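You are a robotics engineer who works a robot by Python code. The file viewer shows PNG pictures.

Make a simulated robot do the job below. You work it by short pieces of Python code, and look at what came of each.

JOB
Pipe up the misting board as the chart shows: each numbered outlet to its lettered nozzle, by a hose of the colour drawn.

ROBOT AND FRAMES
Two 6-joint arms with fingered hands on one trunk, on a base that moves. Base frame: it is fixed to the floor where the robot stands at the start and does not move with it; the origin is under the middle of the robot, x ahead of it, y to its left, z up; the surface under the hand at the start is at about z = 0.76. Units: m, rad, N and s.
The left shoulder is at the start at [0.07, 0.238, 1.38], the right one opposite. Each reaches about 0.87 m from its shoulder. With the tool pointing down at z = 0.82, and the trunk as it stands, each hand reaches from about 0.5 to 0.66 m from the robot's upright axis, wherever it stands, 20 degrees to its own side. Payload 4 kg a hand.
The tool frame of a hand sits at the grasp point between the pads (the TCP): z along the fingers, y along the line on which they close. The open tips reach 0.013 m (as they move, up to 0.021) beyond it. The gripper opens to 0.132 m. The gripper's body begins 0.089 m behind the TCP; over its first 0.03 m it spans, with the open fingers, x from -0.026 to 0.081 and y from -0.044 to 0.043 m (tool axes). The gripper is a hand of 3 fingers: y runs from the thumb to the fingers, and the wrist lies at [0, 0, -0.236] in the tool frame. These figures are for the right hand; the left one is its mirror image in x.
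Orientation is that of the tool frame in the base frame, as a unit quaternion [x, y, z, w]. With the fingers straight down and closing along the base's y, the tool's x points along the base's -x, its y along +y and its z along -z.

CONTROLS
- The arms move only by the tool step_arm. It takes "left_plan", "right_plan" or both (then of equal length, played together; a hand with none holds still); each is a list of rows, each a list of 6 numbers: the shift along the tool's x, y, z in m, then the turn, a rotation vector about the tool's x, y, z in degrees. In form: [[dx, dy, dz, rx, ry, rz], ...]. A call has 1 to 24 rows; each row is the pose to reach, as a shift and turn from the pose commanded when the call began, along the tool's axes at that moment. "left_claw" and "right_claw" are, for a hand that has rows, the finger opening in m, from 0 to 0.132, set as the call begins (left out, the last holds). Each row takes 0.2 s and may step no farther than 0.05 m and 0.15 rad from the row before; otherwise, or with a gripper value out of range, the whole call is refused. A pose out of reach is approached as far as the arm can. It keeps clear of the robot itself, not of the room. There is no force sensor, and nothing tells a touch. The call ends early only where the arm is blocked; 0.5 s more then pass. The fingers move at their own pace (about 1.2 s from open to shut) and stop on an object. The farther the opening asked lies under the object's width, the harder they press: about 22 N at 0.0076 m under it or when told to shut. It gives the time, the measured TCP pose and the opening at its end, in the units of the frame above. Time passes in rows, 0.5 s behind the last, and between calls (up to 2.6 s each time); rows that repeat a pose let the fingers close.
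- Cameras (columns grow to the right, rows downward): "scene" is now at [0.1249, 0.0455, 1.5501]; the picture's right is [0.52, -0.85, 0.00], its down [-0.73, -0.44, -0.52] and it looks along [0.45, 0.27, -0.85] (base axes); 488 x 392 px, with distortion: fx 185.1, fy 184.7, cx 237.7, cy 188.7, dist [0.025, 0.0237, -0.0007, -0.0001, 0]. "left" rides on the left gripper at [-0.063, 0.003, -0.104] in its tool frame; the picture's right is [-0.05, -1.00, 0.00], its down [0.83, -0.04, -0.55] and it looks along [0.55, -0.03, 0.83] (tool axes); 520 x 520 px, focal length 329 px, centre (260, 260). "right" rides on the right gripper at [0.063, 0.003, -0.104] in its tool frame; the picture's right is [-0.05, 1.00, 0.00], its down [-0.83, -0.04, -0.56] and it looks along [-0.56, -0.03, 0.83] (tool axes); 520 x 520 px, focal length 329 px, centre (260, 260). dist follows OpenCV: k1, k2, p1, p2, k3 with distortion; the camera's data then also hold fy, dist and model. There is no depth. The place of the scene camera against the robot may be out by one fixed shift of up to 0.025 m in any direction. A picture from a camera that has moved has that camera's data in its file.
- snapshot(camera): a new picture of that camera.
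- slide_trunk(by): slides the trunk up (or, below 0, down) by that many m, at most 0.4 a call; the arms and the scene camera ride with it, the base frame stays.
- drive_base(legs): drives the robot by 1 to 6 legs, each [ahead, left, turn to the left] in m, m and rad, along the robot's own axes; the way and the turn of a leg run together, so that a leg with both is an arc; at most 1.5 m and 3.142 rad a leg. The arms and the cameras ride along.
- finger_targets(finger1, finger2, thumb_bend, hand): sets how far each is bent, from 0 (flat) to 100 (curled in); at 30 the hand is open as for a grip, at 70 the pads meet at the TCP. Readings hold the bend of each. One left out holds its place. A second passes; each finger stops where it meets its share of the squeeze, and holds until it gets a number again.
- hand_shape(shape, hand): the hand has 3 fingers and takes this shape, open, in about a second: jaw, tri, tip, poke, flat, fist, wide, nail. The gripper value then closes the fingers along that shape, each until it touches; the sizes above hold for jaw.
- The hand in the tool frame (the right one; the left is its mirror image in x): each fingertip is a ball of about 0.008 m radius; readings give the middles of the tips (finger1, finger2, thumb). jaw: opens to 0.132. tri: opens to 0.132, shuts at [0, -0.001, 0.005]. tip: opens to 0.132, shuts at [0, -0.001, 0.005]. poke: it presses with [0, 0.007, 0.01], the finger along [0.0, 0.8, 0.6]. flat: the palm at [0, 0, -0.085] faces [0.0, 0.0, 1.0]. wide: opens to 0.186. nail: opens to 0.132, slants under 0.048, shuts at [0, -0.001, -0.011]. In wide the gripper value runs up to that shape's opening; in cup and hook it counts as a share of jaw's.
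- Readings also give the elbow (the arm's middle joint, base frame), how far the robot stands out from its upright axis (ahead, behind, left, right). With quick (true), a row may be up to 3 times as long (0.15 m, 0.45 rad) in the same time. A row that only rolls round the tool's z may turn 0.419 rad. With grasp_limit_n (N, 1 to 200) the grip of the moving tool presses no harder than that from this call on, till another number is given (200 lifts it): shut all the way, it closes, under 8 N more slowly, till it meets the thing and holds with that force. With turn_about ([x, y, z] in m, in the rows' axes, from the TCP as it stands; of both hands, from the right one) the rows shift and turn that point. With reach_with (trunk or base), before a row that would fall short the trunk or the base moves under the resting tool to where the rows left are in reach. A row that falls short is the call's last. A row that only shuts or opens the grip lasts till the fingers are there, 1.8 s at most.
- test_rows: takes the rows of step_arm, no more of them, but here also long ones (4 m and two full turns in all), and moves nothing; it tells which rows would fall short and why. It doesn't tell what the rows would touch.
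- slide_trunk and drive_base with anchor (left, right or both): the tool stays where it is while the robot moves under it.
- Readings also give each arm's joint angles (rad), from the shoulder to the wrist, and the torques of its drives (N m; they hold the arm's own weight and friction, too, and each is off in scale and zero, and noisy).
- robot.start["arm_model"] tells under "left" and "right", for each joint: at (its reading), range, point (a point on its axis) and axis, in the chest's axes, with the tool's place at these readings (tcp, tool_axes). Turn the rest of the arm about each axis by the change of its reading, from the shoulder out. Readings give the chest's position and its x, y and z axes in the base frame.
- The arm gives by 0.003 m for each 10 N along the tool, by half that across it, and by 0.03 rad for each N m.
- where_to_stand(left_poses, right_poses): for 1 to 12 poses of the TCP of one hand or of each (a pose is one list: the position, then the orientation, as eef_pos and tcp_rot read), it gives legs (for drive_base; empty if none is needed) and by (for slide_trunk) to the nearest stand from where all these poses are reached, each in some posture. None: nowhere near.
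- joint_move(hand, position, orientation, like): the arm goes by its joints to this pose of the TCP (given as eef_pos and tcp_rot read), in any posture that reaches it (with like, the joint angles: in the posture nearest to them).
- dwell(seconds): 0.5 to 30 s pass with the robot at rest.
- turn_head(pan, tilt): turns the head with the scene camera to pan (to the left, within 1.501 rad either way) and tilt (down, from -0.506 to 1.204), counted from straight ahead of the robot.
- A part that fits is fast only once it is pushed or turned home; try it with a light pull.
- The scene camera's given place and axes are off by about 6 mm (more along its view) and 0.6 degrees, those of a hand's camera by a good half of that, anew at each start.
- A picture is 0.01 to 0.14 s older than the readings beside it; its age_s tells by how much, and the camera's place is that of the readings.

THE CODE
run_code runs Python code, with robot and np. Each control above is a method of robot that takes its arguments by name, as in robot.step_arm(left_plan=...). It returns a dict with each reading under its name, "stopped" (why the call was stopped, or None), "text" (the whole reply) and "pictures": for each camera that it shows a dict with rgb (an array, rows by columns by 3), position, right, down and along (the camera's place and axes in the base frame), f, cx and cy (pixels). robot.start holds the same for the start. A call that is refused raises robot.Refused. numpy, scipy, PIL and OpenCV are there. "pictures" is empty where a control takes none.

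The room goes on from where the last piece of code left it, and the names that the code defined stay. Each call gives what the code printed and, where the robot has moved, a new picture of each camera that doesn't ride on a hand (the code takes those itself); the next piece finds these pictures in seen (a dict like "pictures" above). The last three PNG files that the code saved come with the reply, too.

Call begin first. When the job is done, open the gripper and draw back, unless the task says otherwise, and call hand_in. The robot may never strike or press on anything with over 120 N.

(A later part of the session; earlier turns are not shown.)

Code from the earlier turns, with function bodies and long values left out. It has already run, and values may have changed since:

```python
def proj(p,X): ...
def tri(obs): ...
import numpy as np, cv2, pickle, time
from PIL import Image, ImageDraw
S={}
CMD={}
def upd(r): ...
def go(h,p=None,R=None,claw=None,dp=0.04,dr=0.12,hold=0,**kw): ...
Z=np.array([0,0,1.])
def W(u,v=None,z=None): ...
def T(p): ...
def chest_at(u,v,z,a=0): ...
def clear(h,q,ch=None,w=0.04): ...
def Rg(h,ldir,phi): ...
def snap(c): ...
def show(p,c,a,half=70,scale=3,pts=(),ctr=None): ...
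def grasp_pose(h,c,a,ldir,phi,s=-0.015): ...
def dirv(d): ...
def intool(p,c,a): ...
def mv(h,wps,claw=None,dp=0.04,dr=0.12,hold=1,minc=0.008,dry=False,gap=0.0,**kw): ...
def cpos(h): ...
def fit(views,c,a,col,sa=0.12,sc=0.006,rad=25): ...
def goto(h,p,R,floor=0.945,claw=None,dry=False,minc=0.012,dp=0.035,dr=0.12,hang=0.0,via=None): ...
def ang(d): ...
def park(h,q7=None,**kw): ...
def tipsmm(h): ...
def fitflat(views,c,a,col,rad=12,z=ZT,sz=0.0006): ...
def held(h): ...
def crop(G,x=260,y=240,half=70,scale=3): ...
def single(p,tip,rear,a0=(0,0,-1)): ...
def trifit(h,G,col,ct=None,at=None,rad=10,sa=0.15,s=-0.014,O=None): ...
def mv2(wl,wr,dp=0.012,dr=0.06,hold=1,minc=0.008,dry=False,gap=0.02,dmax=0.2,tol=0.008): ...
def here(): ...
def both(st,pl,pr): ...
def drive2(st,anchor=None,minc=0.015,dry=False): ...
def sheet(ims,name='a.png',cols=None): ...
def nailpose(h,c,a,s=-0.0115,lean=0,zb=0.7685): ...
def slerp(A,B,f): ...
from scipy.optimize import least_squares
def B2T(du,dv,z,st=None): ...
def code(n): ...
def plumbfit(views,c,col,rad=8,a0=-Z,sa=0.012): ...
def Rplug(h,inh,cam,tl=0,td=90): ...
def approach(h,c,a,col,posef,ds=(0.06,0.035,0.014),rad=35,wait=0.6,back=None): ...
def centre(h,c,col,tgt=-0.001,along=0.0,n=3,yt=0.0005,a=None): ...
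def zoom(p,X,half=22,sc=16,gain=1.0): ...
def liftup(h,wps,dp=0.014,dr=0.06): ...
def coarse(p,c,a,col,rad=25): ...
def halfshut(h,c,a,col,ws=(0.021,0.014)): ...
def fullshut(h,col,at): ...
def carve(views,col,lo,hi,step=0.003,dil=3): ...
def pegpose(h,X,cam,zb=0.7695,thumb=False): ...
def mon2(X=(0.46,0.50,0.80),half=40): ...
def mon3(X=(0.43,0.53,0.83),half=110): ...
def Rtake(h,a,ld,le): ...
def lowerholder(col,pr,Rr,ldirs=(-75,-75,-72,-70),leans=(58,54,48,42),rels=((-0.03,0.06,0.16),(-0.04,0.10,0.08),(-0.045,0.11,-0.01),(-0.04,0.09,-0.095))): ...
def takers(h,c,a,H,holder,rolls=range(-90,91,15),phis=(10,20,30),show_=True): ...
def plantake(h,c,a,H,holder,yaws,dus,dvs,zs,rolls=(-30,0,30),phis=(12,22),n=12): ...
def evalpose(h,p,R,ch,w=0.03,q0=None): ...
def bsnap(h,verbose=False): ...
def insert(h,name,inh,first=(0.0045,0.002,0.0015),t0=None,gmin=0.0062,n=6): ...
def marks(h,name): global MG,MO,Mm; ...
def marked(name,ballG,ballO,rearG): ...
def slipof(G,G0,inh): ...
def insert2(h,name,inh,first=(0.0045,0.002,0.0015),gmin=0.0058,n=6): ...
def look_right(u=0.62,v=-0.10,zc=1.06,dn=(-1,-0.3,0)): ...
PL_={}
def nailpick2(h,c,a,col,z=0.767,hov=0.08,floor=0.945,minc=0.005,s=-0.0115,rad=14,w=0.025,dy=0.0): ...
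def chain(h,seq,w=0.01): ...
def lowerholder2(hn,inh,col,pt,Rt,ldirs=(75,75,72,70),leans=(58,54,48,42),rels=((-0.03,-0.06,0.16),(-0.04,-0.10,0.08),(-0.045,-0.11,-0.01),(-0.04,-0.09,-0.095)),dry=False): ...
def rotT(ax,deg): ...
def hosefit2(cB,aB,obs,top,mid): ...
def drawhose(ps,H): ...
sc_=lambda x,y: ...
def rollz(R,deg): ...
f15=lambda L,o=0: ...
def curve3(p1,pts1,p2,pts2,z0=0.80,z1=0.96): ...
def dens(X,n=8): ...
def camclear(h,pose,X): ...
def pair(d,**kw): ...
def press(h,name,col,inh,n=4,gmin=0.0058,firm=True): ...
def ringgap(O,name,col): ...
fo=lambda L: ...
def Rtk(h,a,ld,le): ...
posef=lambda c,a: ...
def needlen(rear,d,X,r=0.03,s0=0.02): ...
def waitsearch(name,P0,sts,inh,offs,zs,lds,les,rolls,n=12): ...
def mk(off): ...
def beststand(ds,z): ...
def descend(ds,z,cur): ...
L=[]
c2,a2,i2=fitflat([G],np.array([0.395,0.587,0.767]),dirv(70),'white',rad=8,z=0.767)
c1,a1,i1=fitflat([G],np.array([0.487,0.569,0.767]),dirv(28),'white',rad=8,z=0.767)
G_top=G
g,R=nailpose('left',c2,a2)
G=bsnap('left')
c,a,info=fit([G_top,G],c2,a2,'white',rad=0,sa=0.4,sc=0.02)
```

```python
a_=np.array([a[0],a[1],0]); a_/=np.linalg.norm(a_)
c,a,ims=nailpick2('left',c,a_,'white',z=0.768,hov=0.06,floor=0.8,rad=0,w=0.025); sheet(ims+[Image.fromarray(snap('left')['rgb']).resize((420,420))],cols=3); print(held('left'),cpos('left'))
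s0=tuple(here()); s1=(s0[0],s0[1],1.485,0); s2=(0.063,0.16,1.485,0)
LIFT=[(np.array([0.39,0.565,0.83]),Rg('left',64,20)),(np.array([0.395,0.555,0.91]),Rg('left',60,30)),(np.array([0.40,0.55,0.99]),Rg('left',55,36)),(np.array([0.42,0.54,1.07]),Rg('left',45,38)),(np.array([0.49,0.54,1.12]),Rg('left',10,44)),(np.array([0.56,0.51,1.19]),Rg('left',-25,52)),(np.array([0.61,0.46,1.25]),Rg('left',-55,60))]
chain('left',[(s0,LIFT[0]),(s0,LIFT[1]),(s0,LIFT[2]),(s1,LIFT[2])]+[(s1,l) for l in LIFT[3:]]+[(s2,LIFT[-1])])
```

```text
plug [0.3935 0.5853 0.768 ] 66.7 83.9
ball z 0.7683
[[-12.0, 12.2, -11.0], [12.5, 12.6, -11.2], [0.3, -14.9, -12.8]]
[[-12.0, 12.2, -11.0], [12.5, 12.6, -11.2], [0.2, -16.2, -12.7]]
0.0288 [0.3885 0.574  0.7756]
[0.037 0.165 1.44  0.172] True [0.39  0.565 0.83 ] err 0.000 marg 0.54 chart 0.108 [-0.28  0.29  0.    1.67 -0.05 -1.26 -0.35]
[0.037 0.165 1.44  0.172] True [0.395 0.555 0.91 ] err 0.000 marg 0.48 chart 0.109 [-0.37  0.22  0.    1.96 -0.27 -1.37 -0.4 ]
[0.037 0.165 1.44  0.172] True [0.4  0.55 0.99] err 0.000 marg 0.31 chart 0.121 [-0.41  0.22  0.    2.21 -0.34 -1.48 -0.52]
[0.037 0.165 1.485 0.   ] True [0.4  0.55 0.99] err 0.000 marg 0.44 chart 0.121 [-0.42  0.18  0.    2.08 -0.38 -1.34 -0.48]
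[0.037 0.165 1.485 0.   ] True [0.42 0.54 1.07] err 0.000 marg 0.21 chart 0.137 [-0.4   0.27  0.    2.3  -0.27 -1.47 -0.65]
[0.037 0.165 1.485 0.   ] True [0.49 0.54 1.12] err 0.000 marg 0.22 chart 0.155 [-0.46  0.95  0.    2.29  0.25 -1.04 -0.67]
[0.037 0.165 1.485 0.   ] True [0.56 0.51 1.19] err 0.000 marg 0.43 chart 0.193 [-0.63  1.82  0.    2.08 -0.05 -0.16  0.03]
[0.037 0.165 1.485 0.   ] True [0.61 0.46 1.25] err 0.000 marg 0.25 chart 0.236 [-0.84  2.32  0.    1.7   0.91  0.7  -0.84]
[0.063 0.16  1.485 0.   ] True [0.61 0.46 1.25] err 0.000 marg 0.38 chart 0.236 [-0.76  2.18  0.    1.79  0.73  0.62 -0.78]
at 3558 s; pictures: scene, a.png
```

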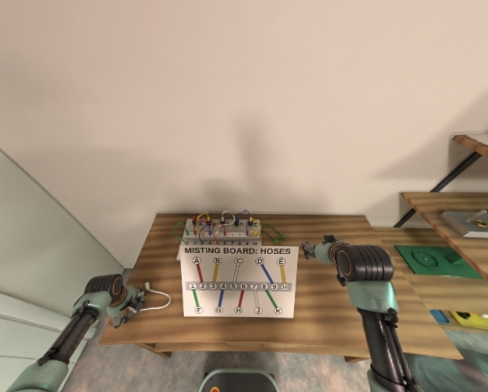

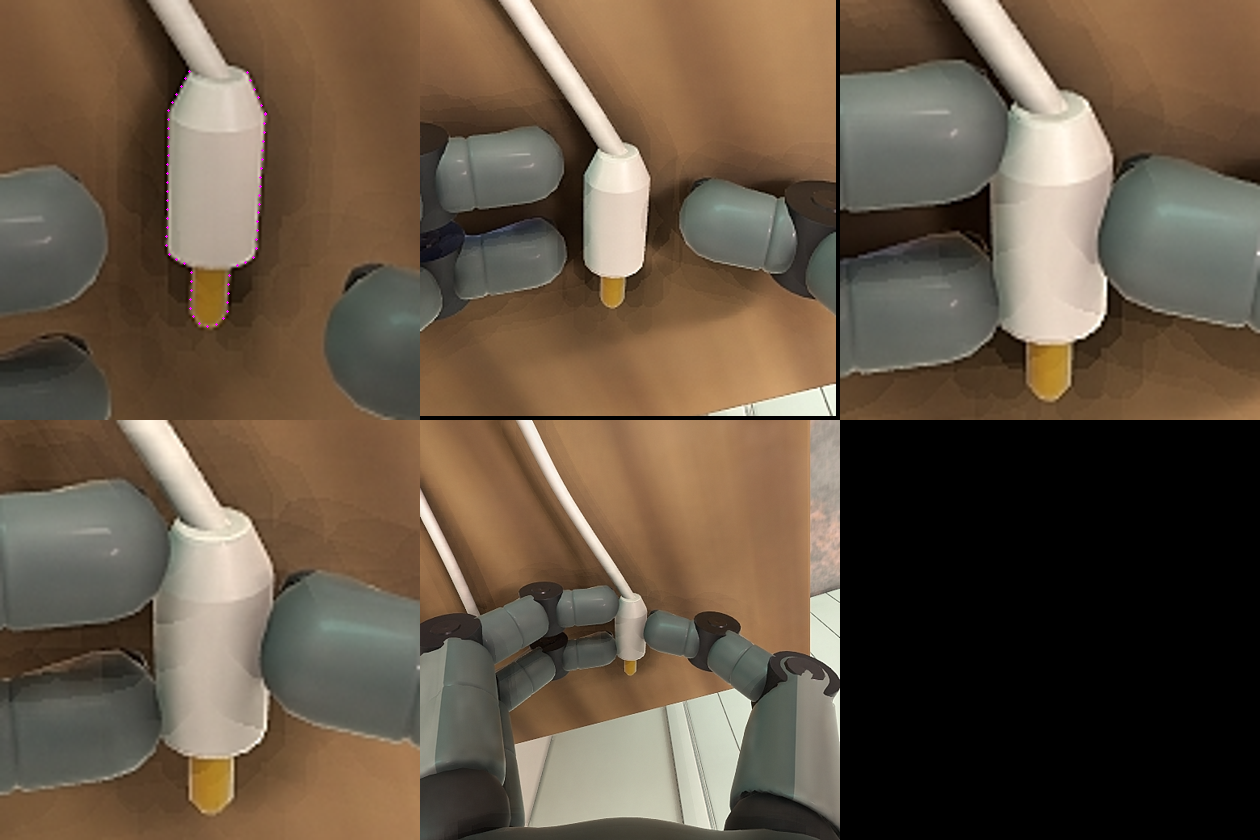

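```python
ims=liftup('left',LIFT[:3],dp=0.012,dr=0.06); drive2((*here()[:2],1.485,here()[3]))
ims+=liftup('left',LIFT[3:],dp=0.016,dr=0.08); sheet(ims,cols=4)
```

```text
[0.39  0.565 0.83 ] [[-12.0, 12.2, -11.0], [12.5, 12.6, -11.2], [0.2, -16.2, -12.7]]
[0.395 0.555 0.91 ] [[-12.0, 12.2, -11.0], [12.5, 12.6, -11.2], [0.2, -16.2, -12.7]]
[0.4  0.55 0.99] [[-11.9, 12.4, -9.2], [12.5, 12.6, -11.2], [0.1, -14.6, -11.3]]
at [0.037 0.165 1.483 0.172]
[0.42 0.54 1.07] [[-11.6, 11.9, -11.1], [12.5, 12.6, -11.2], [0.1, -14.6, -11.3]]
[0.49 0.54 1.12] [[-11.6, 11.9, -11.1], [12.5, 12.6, -11.2], [0.1, -14.6, -11.3]]
[0.56 0.51 1.19] [[-11.6, 11.9, -11.1], [12.0, 11.1, -11.2], [0.1, -14.6, -11.3]]
[0.61 0.46 1.25] [[-11.6, 11.0, -11.2], [12.0, 11.1, -11.2], [1.1, -16.1, -11.5]]
at 3576 s; pictures: scene, a.png
```

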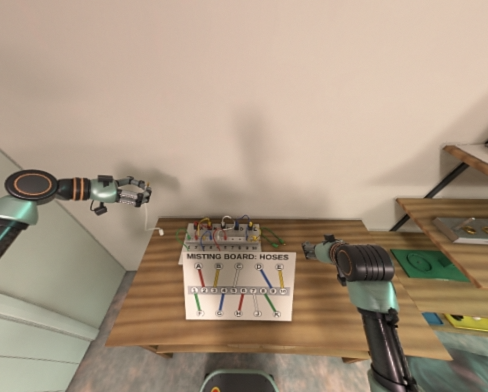

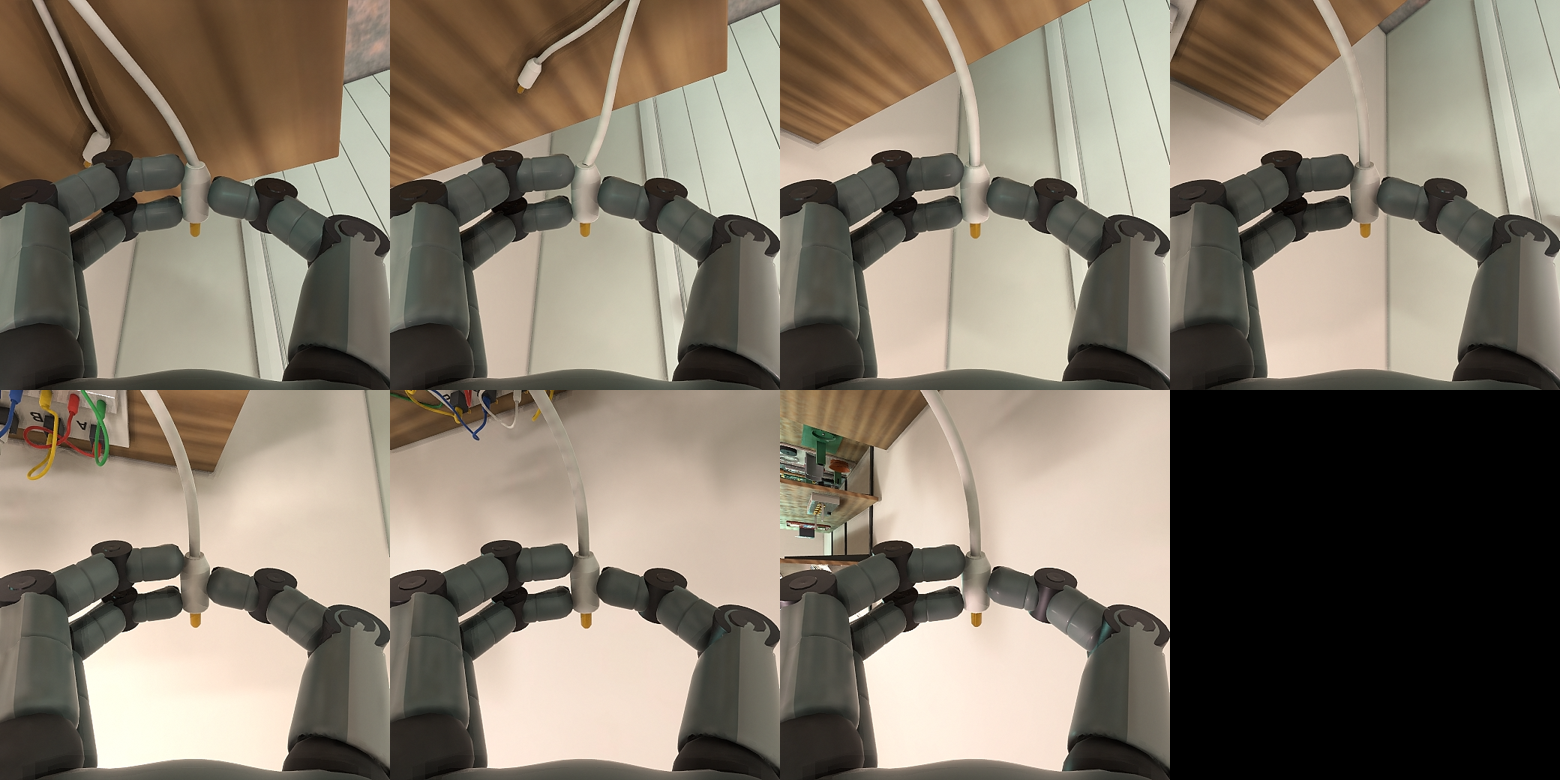

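```python
go('right',claw=0.04,hold=0); park('right',q7=-2.2,minc=0.03); drive2((0.063,0.16,1.485,0))
LD,LE=70,30; posef=lambda c,a:grasp_pose('right',c,-Z,LD,LE,-0.014); back=-dirv(LD)+[0,0,0.1]
pl=B2T(0.65,0.03,1.275); Rl=Rg('left',-68,64)
g,R=posef(pl+[0.02,-0.03,-0.235],-Z); goto('right',g+0.13*back,R,claw=0.04)
mv('left',[(pl,Rl)],dp=0.016,dr=0.06,hold=2); upd(robot.dwell(seconds=3.0)); print(tipsmm('left'))
GL=snap('left'); GR=snap('right'); P=snap('scene'); sheet([Image.fromarray(GL['rgb']),Image.fromarray(GR['rgb']),crop(P,235,205,40,6.5)])
```

```text
at [ 0.06   0.162  1.483 -0.172]
[[-11.8, 11.3, -9.9], [12.0, 11.1, -11.2], [0.5, -15.5, -11.6]]
at 3592 s; pictures: scene, a.png
```

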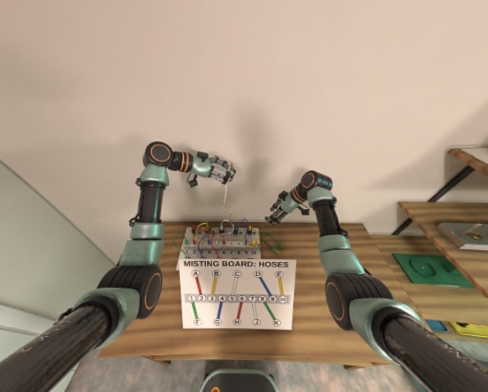

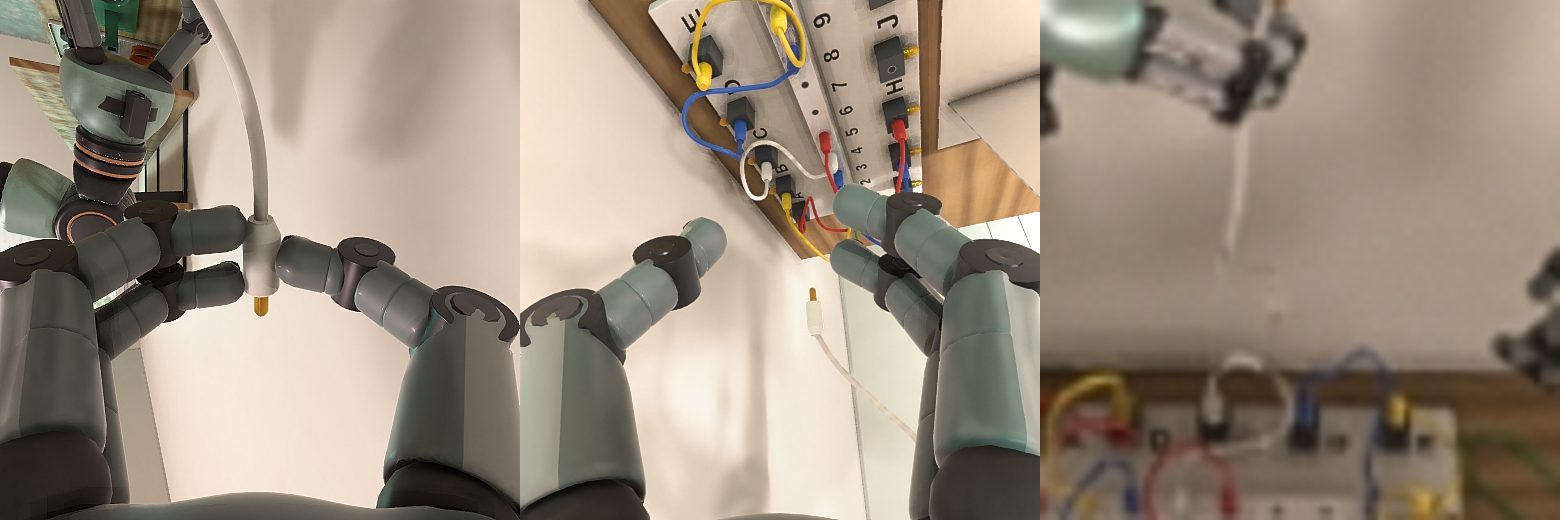

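```python
X=tri([(GR,292.3,289),(P,231.5,213.9)])[0]; print(T(X)); c,a,info=plumbfit([GR],T(X)+[0,0,0.0135],'white',rad=0); print(c,info['score'],c-pl)
c_,a_,info=fit([GR],c,-Z,'white',rad=0,sa=0.3,sc=0.02); print(c_,a_,info['score'])
ims=[show(GR,c,a,45,6)]
for k in range(2):
    upd(robot.dwell(seconds=0.7)); O=snap('right'); ims.append(show(O,c,a,45,6))
sheet(ims)
```

```text
[0.7284 0.1884 1.0366]
[0.7321 0.1886 1.0643] 3.1 [ 0.0217 -0.0011 -0.2107]
[0.7374 0.1846 1.061 ] [ 0.2671 -0.0103 -0.9636] 3.7
at 3594 s; pictures: scene, a.png
```

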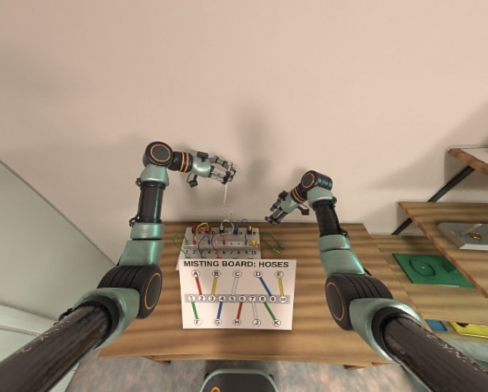

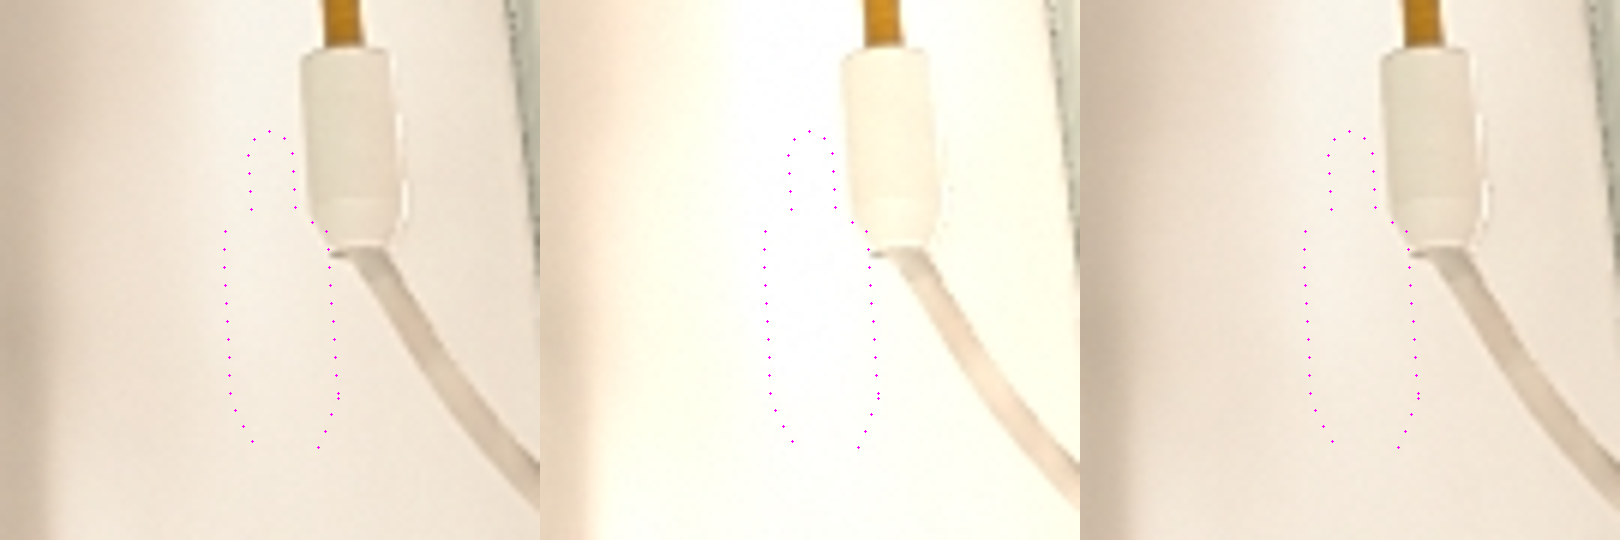

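```python
from scipy import ndimage as ndi
def pinblob(p,px,r=25,verbose=False):
    x,y=int(round(px[0])),int(round(px[1])); x0,y0=max(x-r,0),max(y-r,0); im=p['rgb'][y0:y+r+1,x0:x+r+1].astype(float)
    s=(im[...,0]-im[...,2])/(im[...,0]+10); m=(s>0.55)&(im[...,1]>0.55*im[...,0])&(im[...,1]<0.86*im[...,0])&(im[...,0]>60)
    lab,n=ndi.label(m)
    if n==0: return None
    best=None
    for k in range(1,n+1):
        ys,xs=np.nonzero(lab==k)
        if len(xs)<12: continue
        d=np.hypot(xs.mean()+x0-px[0],ys.mean()+y0-px[1])
        if best is None or d<best[0]: best=(d,xs+x0,ys+y0)
    if best is None: return None
    _,xs,ys=best; Pp=np.c_[xs,ys].astype(float); mu=Pp.mean(0); w,V=np.linalg.eigh(np.cov(Pp.T)); return dict(mu=mu,n=len(xs),L=np.sqrt(12*w[1]),Wd=np.sqrt(12*w[0]),d=V[:,1])
b1=pinblob(GR,(292,295)); print(b1)
mv('right',[(cpos('right')+[-0.035,0.035,0.02],None)],dp=0.02,hold=3); upd(robot.dwell(seconds=0.8)); GR2=snap('right')
c0,a0=single(GR,(292.3,287.5),(296,334)); print(c0,a0); m=proj(GR2,W(c0+0.007*a0))[0]; b2=pinblob(GR2,m,40); print(m,b2)
X=tri([(GR,*b1['mu']),(GR2,*b2['mu'])]); print(X[1:]); c=T(X[0])+[0,0,0.007]; print(c,c-pl)
c_,a_,info=fit([GR,GR2],c,-Z,'white',rad=0,sa=0.3,sc=0.02); print(c_,a_,info['score'])
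sheet([show(GR,c,-Z,45,6),show(GR2,c,-Z,45,6),Image.fromarray(GR2['rgb']),show(GR,c_,a_,45,6),show(GR2,c_,a_,45,6)],cols=3)
```

```text
{'mu': array([292.3208, 293.9811]), 'n': 53, 'L': np.float64(10.937895941121461), 'Wd': np.float64(4.806218140764364), 'd': array([0.1334, 0.9911])}
[0.7241 0.2028 1.0364] [ 0.0025 -0.0007 -1.    ]
[238.245  266.1917] {'mu': array([238.5439, 264.3684]), 'n': 57, 'L': np.float64(9.944344598918564), 'Wd': np.float64(5.55331736948556), 'd': array([-0.0265,  0.9996])}
([array([ 0.3, -0.6]), array([-0.3,  0.6])],)
[0.7243 0.2032 1.0351] [ 0.014   0.0135 -0.2399]
[0.7231 0.1998 1.0377] [-0.0051  0.0064 -1.    ] 91.6
at 3597 s; pictures: scene, a.png
```

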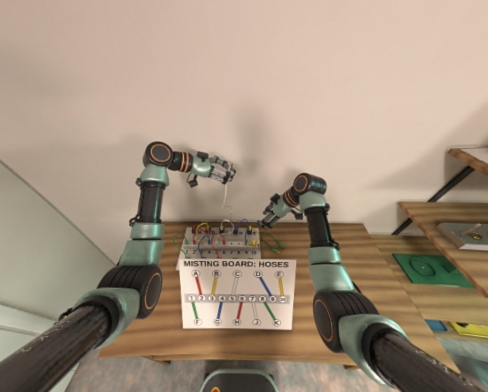

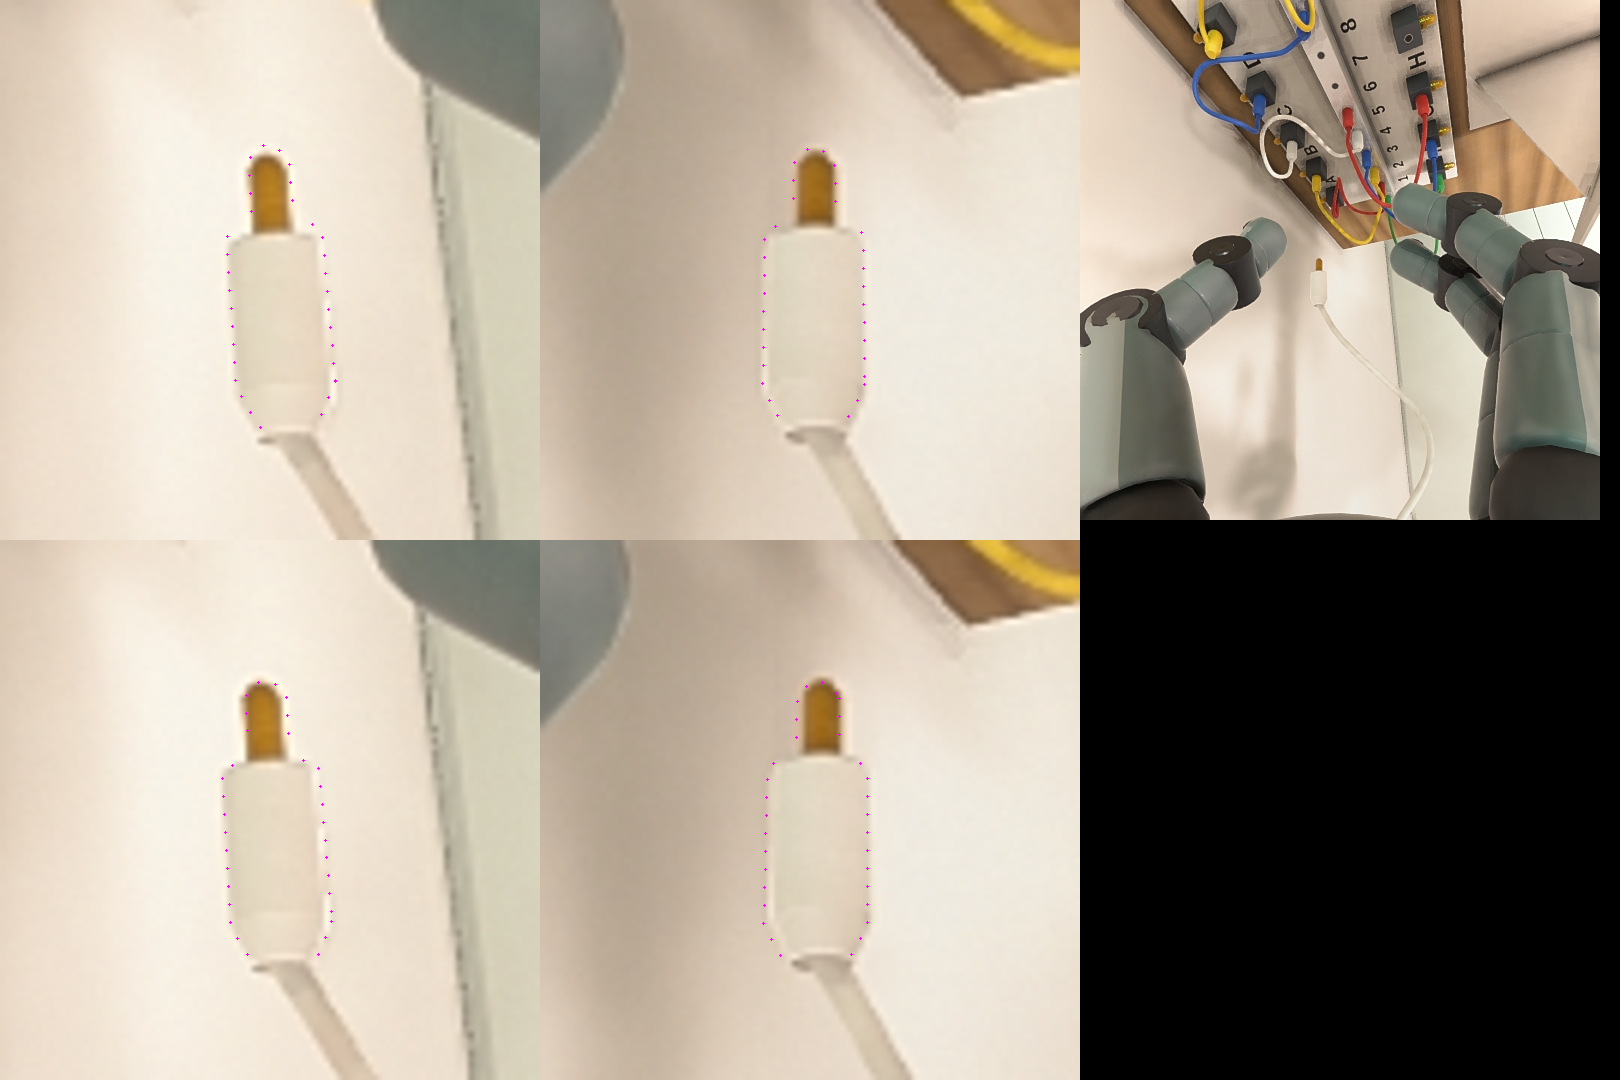

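```python
coarse_old=coarse
def coarse(p,c,a,col,rad,*ar,**kw):
    if col!='white' or not PINTRACK: return coarse_old(p,c,a,col,rad,*ar,**kw)
    X=W(np.array(c)+0.0072*np.array(a)); m=proj(p,X)[0]; b=pinblob(p,m,int(rad)+18)
    if b is None: print('no pin'); return np.array(c,float),0
    dep=(X-np.array(p['position']))@np.array(p['along']); d=(b['mu']-m)*dep/p['f']
    return np.array(c)+T(d[0]*np.array(p['right'])+d[1]*np.array(p['down'])),50
PINTRACK=True; print(fit.__globals__ is globals(),plumbfit.__globals__ is globals())
c=np.array([0.7235,0.201,1.037]); dd=np.array([0.0,-0.042,0]); LD,LE=72,33; back=-dirv(LD)+[0,0,0.1]; PLUMB=True
both(tuple(np.round(here(),3).tolist()),(pl+dd,Rl),posef(c+dd,-Z))
g,R=posef(c+dd,-Z)
mv2([(pl+dd,Rl)],[(g+0.085*back,R)],dp=0.005,hold=2,dmax=0.4); pl=pl+dd; upd(robot.dwell(seconds=2.5))
c,a,views,ims=approach('right',c+dd,-Z,'white',posef,back=back,ds=(0.055,0.028,0.010),rad=30)
print(tipsmm('left')); sheet(ims+[Image.fromarray(views[-1]['rgb']).resize((390,390))])
```

```text
True True
(0.06, 0.162, 1.483, -0.172) True L ([0.64, -0.13, 0.0, 1.45, 0.85, -1.48, -2.5], 0.21, 0.127, 'wall') R ([0.8, -0.2, 0.0, 0.75, 0.39, -1.32, -2.76], 0.18, 0.107, 'wall') gap 0.046 d 0.221
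d 0.055 [0.724  0.1604 1.035 ] [ 0. -0. -1.] 57.5 in tool [-42.6  -0.3  33.6] [ 0.54 -0.01  0.84]
d 0.028 [0.7227 0.1573 1.0367] [ 0.01 -0.   -1.  ] 66.1 in tool [-20.8   0.3  15.5] [ 0.54 -0.01  0.84]
d 0.01 [0.723  0.1565 1.037 ] [ 0.01 -0.   -1.  ] 83.2 in tool [-7.7  0.   6.3] [ 0.54 -0.01  0.84]
[[-11.8, 11.3, -9.9], [12.0, 11.1, -11.2], [0.5, -15.5, -11.6]]
at 3607 s; pictures: scene, a.png
```

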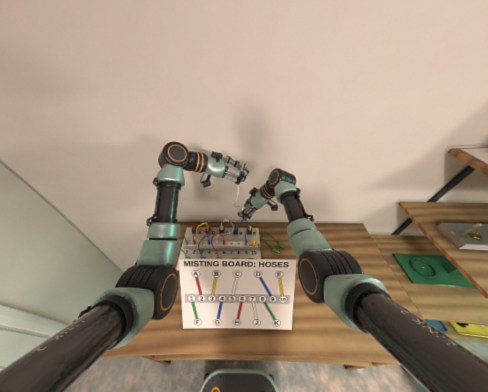

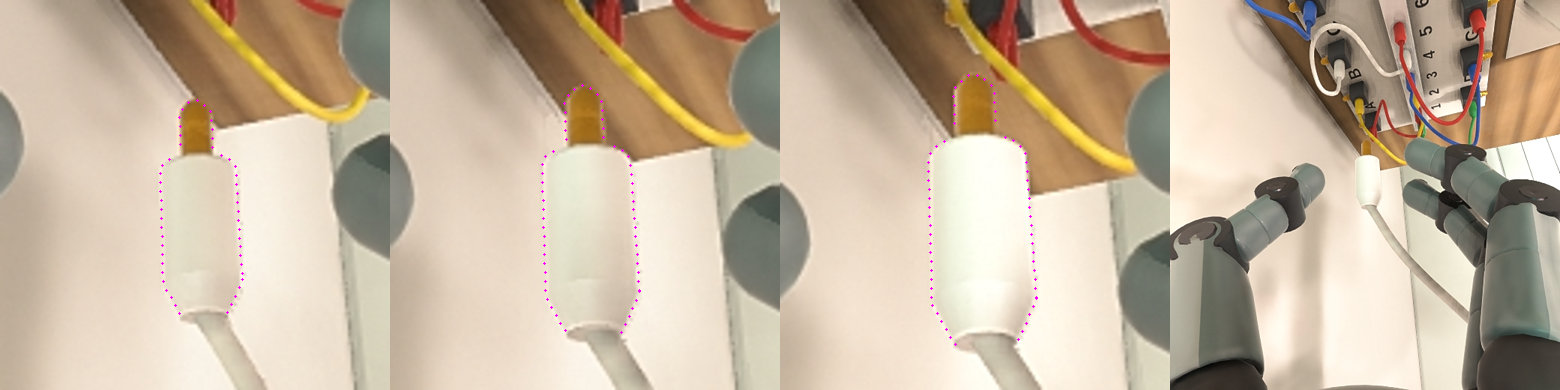

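```python
obs=[]
for p in views:
    m=proj(p,W(c+0.0072*a))[0]; b=pinblob(p,m,22); print(m,b); obs.append((p,*b['mu']))
X=tri(obs); print(T(X[0])+[0,0,0.0072],X[1],c,[T(p['position']) for p in views])
sheet([zoom(p,c-0.007*a,half=52,sc=7) for p in views[1:]])
```

```text
[263.146  238.4452] {'mu': array([264.0274, 236.2603]), 'n': 146, 'L': np.float64(16.386341446536264), 'Wd': np.float64(8.73271022023695), 'd': array([0.0133, 0.9999])}
[262.0551 218.0961] {'mu': array([263.6354, 215.5746]), 'n': 181, 'L': np.float64(18.14015996422757), 'Wd': np.float64(9.86642705563886), 'd': array([0.0328, 0.9995])}
[261.536  200.8479] {'mu': array([261.9289, 196.4975]), 'n': 197, 'L': np.float64(18.20444629704077), 'Wd': np.float64(10.64076684862166), 'd': array([0.032 , 0.9995])}
[0.7208 0.1513 1.0387] [array([-0.1,  0.2]), array([-0.6, -0.5]), array([0.7, 0.3])] [0.723  0.1565 1.037 ] [array([0.6698, 0.0034, 1.1124]), array([0.6788, 0.0264, 1.1107]), array([0.684 , 0.041 , 1.1104])]
at 3607 s; pictures: a.png
```

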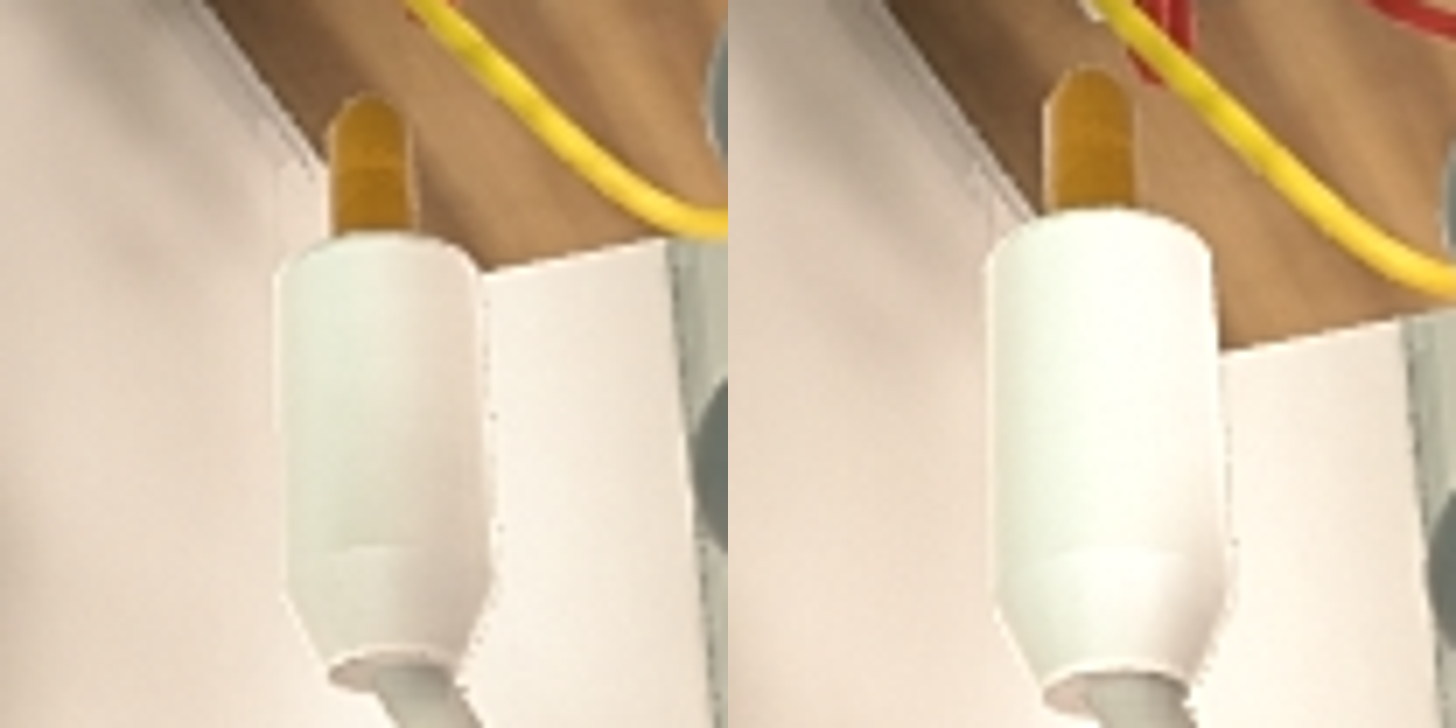

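```python
def zpx(p,X,half,sc,x,y):
    m=proj(p,W(X))[0]; return (int(m[0])-half+x/sc-0.5,int(m[1])-half+y/sc-0.5)
def plumbmarks(obs,c0):
    f=lambda x:np.concatenate([np.r_[proj(p,W(x+[0,0,-0.0113]))[0]-b,proj(p,W(x+[0,0,0.028]))[0]-r] for p,b,r in obs])
    s=least_squares(f,c0); return s.x,s.fun.round(1)
Xc=c-0.007*a
o1=(views[1],zpx(views[1],Xc,52,7,372,136),zpx(views[1],Xc,52,7,392,672)); o2=(views[2],zpx(views[2],Xc,52,7,1090-728,112),zpx(views[2],Xc,52,7,1114-728,695))
print(plumbmarks([o1],c),plumbmarks([o2],c),plumbmarks([o1,o2],c),c)
```

```text
(array([0.7225, 0.1574, 1.0367]), array([-0.1,  0. ,  0.1, -0. ])) (array([0.723 , 0.1563, 1.0369]), array([ 0.2, -0. , -0.1,  0. ])) (array([0.7227, 0.1567, 1.0368]), array([-1. , -0.4, -0.9, -0.1,  1. ,  0.3,  0.8,  0.1])) [0.723  0.1565 1.037 ]
at 3607 s; pictures: none, as the robot has not moved
```

```python
PINTRACK=False
c,a,O,ok=centre('right',c,'white',n=4,along=0.001,tgt=-0.0010); ims=[show(O,c,a,65,3)]
if ok: ims+=halfshut('right',c,a,'white')
print(tipsmm('left')); sheet(ims+[Image.fromarray(O['rgb']).resize((390,390))],cols=4)
```

```text
[0.7232 0.1574 1.0365] off [-8.3  0.1  7.2] across -10.8 along 1.6 [ 0.54 -0.01  0.84] 76.6
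[0.7227 0.1569 1.0367] off [ 1.8  0.4 -1.1] across 2.2 along 0.0 [ 0.54 -0.01  0.84] 73.0
[0.7231 0.1561 1.0371] off [ 1.4  0.5 -0.2] across 1.3 along 0.6 [ 0.54 -0.01  0.84] 71.8
0.021 [[12.0, 18.7, 4.7], [-12.1, 18.7, 5.7], [-0.5, -19.8, 4.1]] across 0.3 along 1.1 y 0.4 [0.59 0.01 0.81] 70.4
0.014 [[12.4, 13.4, 5.0], [-12.7, 11.7, 4.5], [0.1, -12.4, 2.6]] across -5.1 along 3.5 y 1.4 [ 0.64 -0.02  0.77] 33.3
[[-11.8, 11.3, -9.9], [12.0, 11.1, -11.2], [0.5, -15.5, -11.6]]
at 3614 s; pictures: scene, a.png
```

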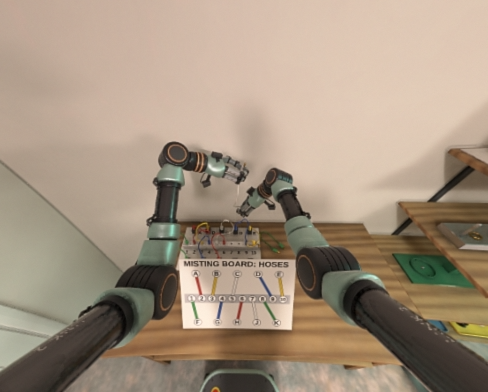

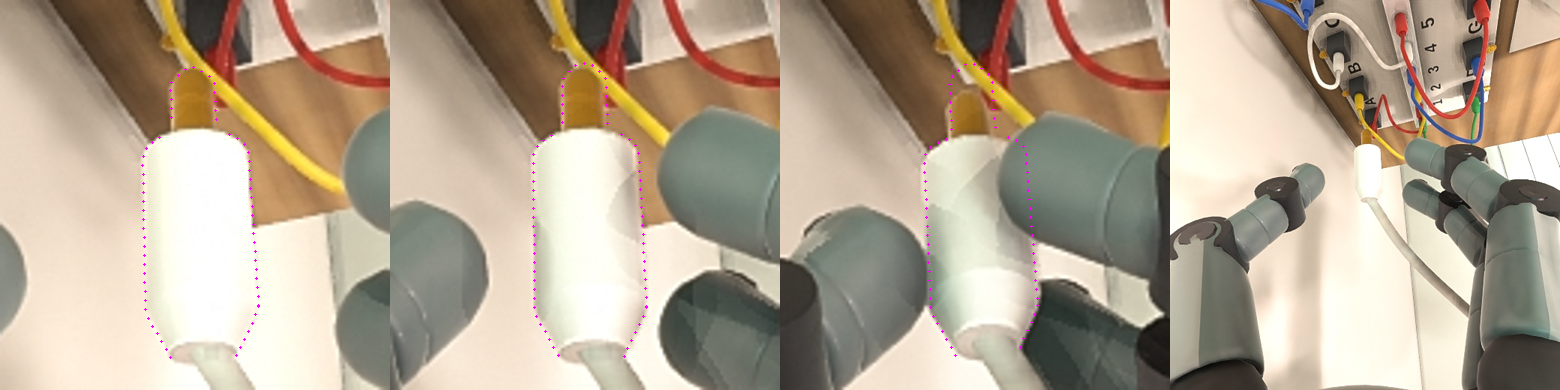

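```python
inhR,ims=fullshut('right','white',[0.3,-0.04,1]); G=snap('right'); c,a,info=trifit('right',G,'white',at=[0.3,-0.04,1],rad=0); print(info); inhR=intool(G,c,a); sheet(ims+[show(G,c,a,50,4)],cols=3); print(held('right'))
pr=B2T(0.64,-0.11,1.165); Rr=Rplug('right',inhR,-110,10,180); pl2=B2T(0.695,-0.01,1.165); Rl2=Rg('left',-54,72)
l0,r0=cpos('left'),cpos('right'); Rr0=CMD['right'][1]; Rl0=CMD['left'][1]
wr=[(r0+(pr-r0)*[0.6,0.6,0.35],slerp(Rr0,Rr,0.5)),(pr,Rr)]; wl=[(l0+(pl2-l0)*[0.8,0.8,0.3],slerp(Rl0,Rl2,0.6)),(pl2,Rl2)]
mv2(wl,wr,dry=True,dmax=0.25)
```

```text
0.0105 [[12.4, 13.4, 5.0], [-12.7, 11.7, 4.5], [0.0, -13.1, 4.2]] 0.0108
0.0055 [[11.6, 12.3, 3.9], [-12.3, 9.1, 3.3], [-0.2, -10.2, 3.2]] 0.009
{'n': [38], 'med': 0.26, 'score': 30.0, 's': -0.0163, 'ct': array([ 4.8,  2.5, 20.1]), 'at': array([ 0.295, -0.064,  0.953])}
{'n': [41], 'med': 0.26, 'score': 31.9, 's': -0.0163, 'ct': array([ 4.9,  2.5, 20. ]), 'at': array([ 0.301, -0.064,  0.951])}
0.0225
left err 0.0000 margin 0.15 clear 0.098 wall q [ 0.49 -0.15  0.    1.24  0.94 -1.   -2.72]
right err 0.0000 margin 0.17 clear 0.110 wall q [ 0.7  -0.13  0.    1.37  0.2  -1.83 -2.67]
gap 0.053 max dist 0.207 rows 14
at 3617 s; pictures: scene, a.png
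```

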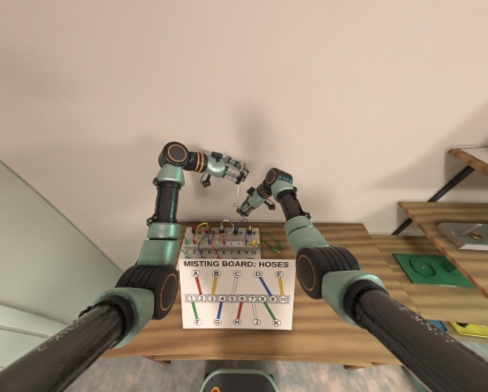

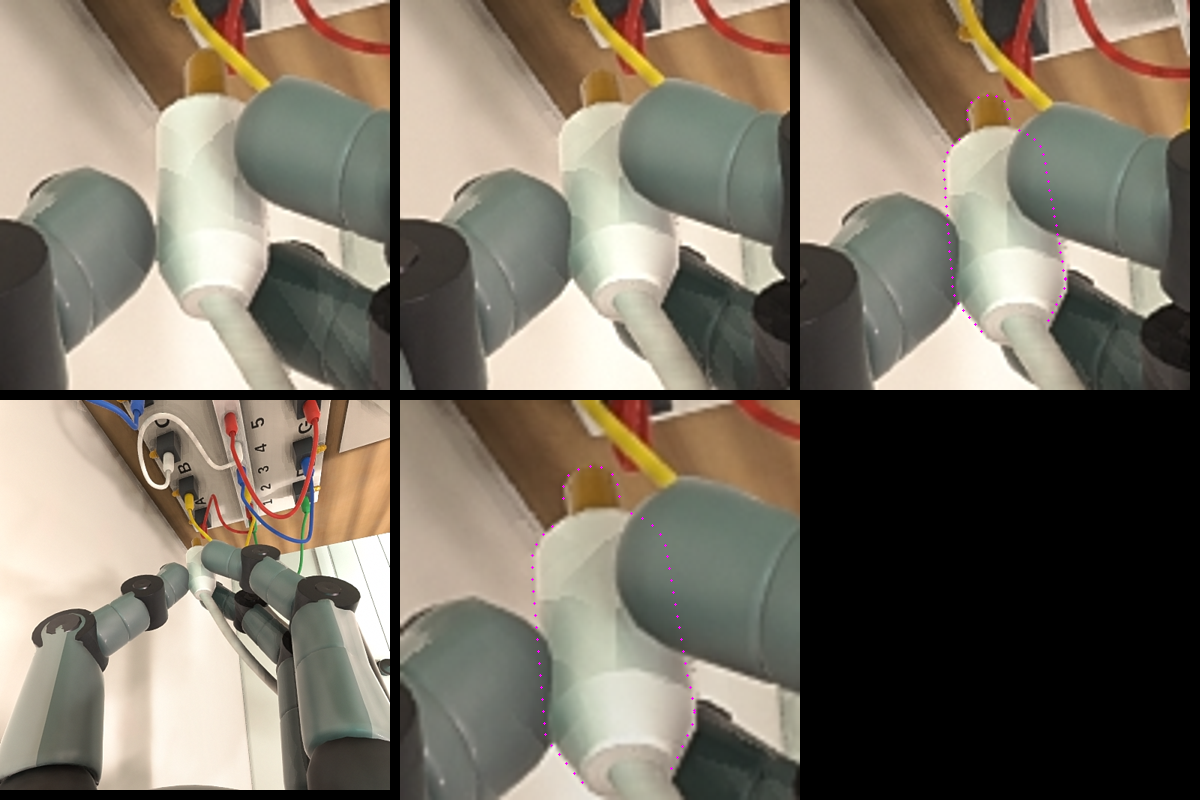

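```python
ims=[Image.fromarray(snap('right')['rgb']),Image.fromarray(snap('left')['rgb']),crop(snap('scene'),242,195,40,6.5)]
for a_,b_ in zip(wl,wr):
    mv2([a_],[b_],dp=0.008,dr=0.05,hold=1,dmax=0.25); GR=snap('right'); info=trifit('right',GR,'white',*inhR,rad=0)[2]; print(info,held('left'),held('right'))
    ims+=[Image.fromarray(GR['rgb']),Image.fromarray(snap('left')['rgb']),crop(snap('scene'),246,195,40,6.5)]
sheet(ims,cols=3)
```

```text
{'n': [40], 'med': 0.2, 'score': 35.2, 's': -0.0165, 'ct': array([ 4.7,  2.7, 20.3]), 'at': array([ 0.284, -0.039,  0.958])} 0.027700000000000002 0.022
{'n': [39], 'med': 0.21, 'score': 35.2, 's': -0.0162, 'ct': array([ 4.7,  2.9, 20.1]), 'at': array([ 0.29 , -0.029,  0.957])} 0.0266 0.022
at 3622 s; pictures: scene, a.png
```

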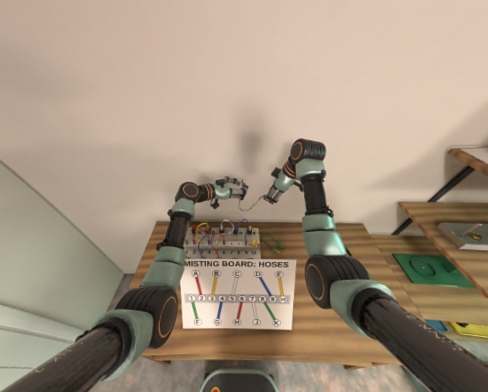

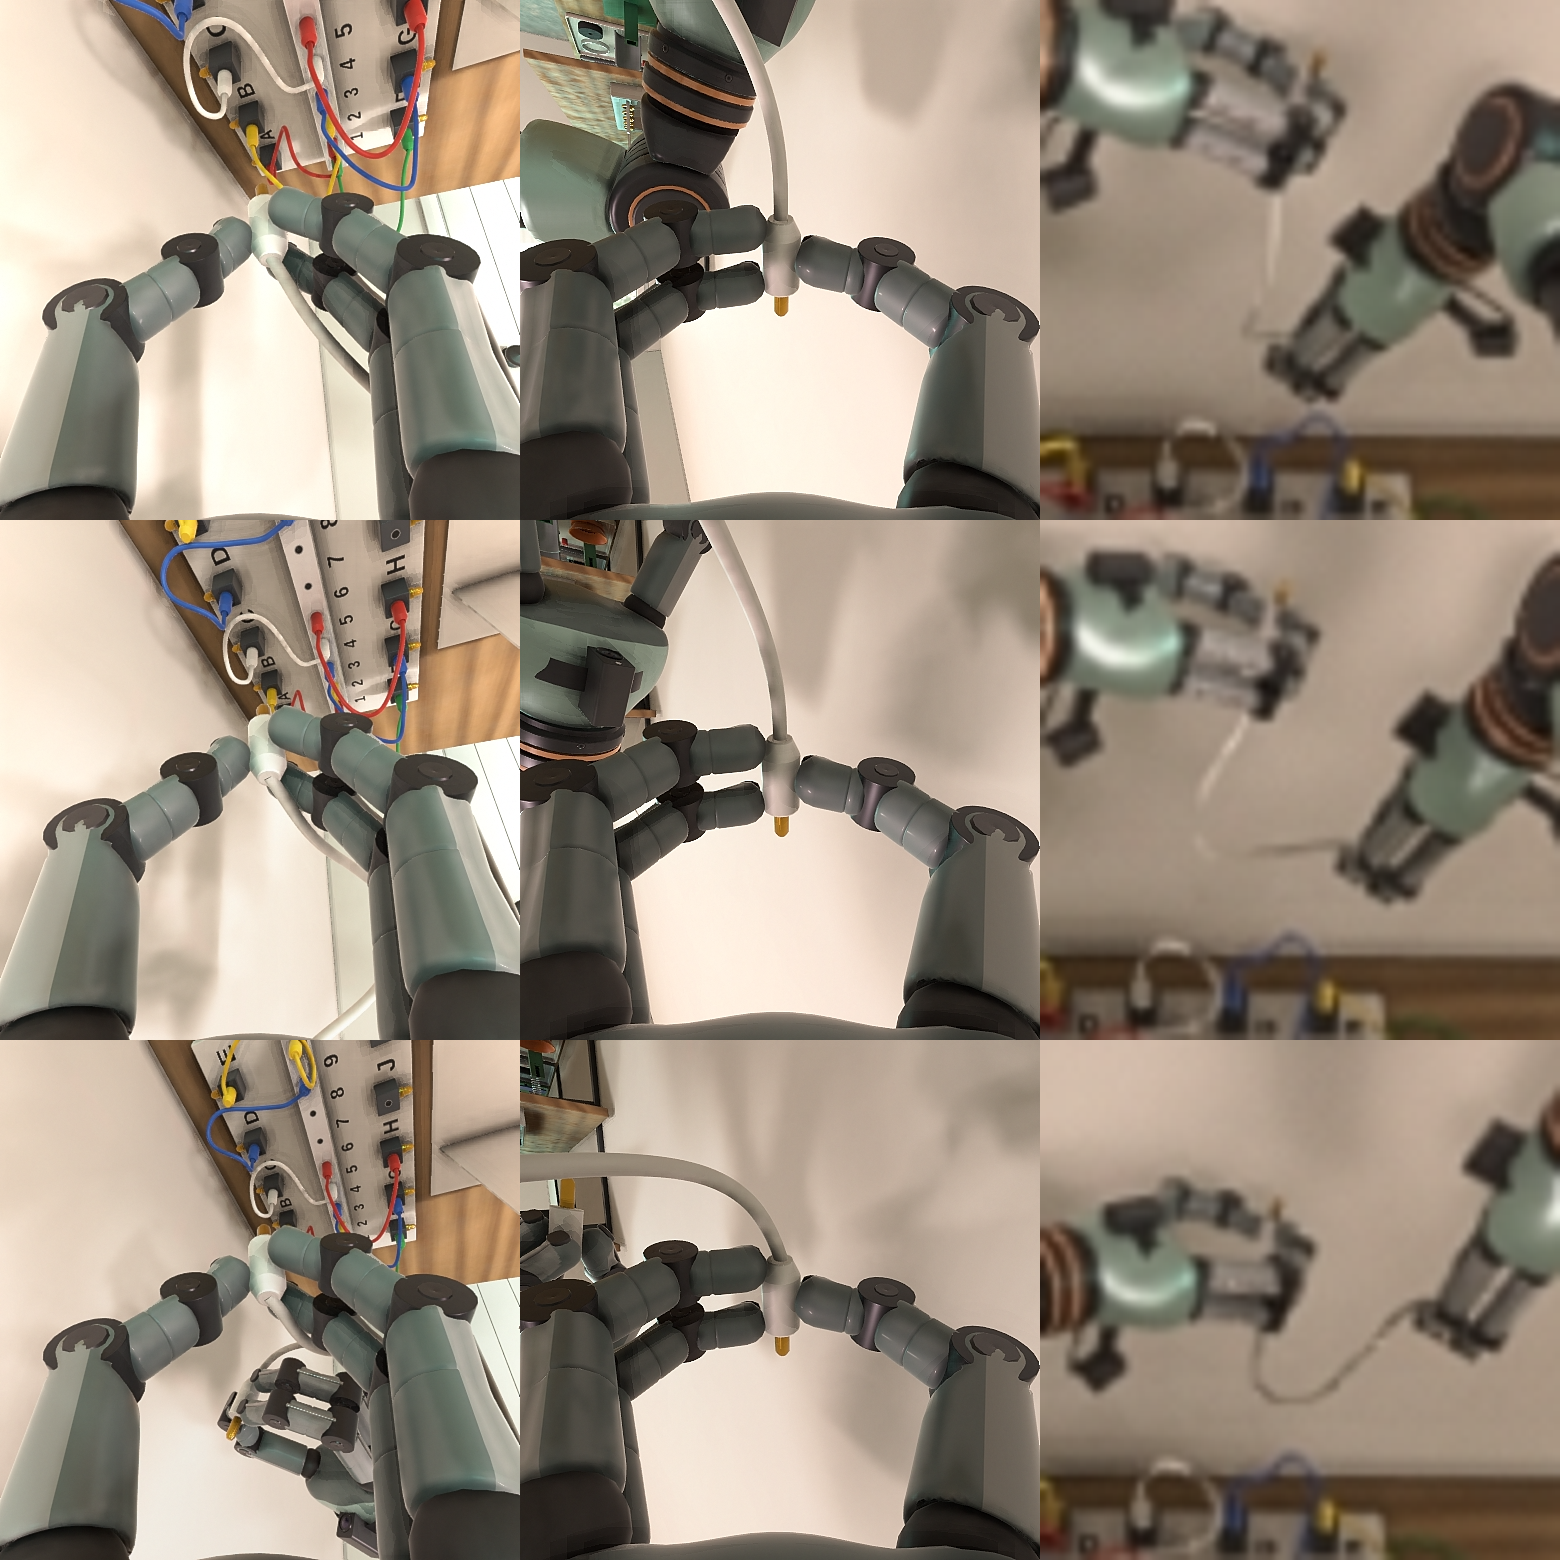

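```python
go('left',claw=0.055,hold=3,grasp_limit_n=20); G0=snap('left'); print(tipsmm('right'))
RT_=Rg('left',-58,50); wps=[(cpos('left')+[-0.02,0.05,0.0],None),(pr+[-0.04,0.15,-0.14],RT_)]; print(mv('left',wps,dry=True))
mv('left',wps[:1],dp=0.015,dr=0.06,hold=0); G1=snap('left'); P=snap('scene'); sheet([Image.fromarray(G0['rgb']),Image.fromarray(G1['rgb']),Image.fromarray(snap('right')['rgb']),crop(P,250,205,40,6.5)],cols=2)
```

```text
[[11.6, 11.5, 5.6], [-11.3, 10.9, 4.3], [-0.2, -10.5, 3.9]]
left err 0.0000 margin 0.15 clear 0.056 chart armgap 0.067 q [ 0.27 -0.11  0.    1.37  0.66 -1.19 -2.69]
True
at 3627 s; pictures: scene, a.png
```

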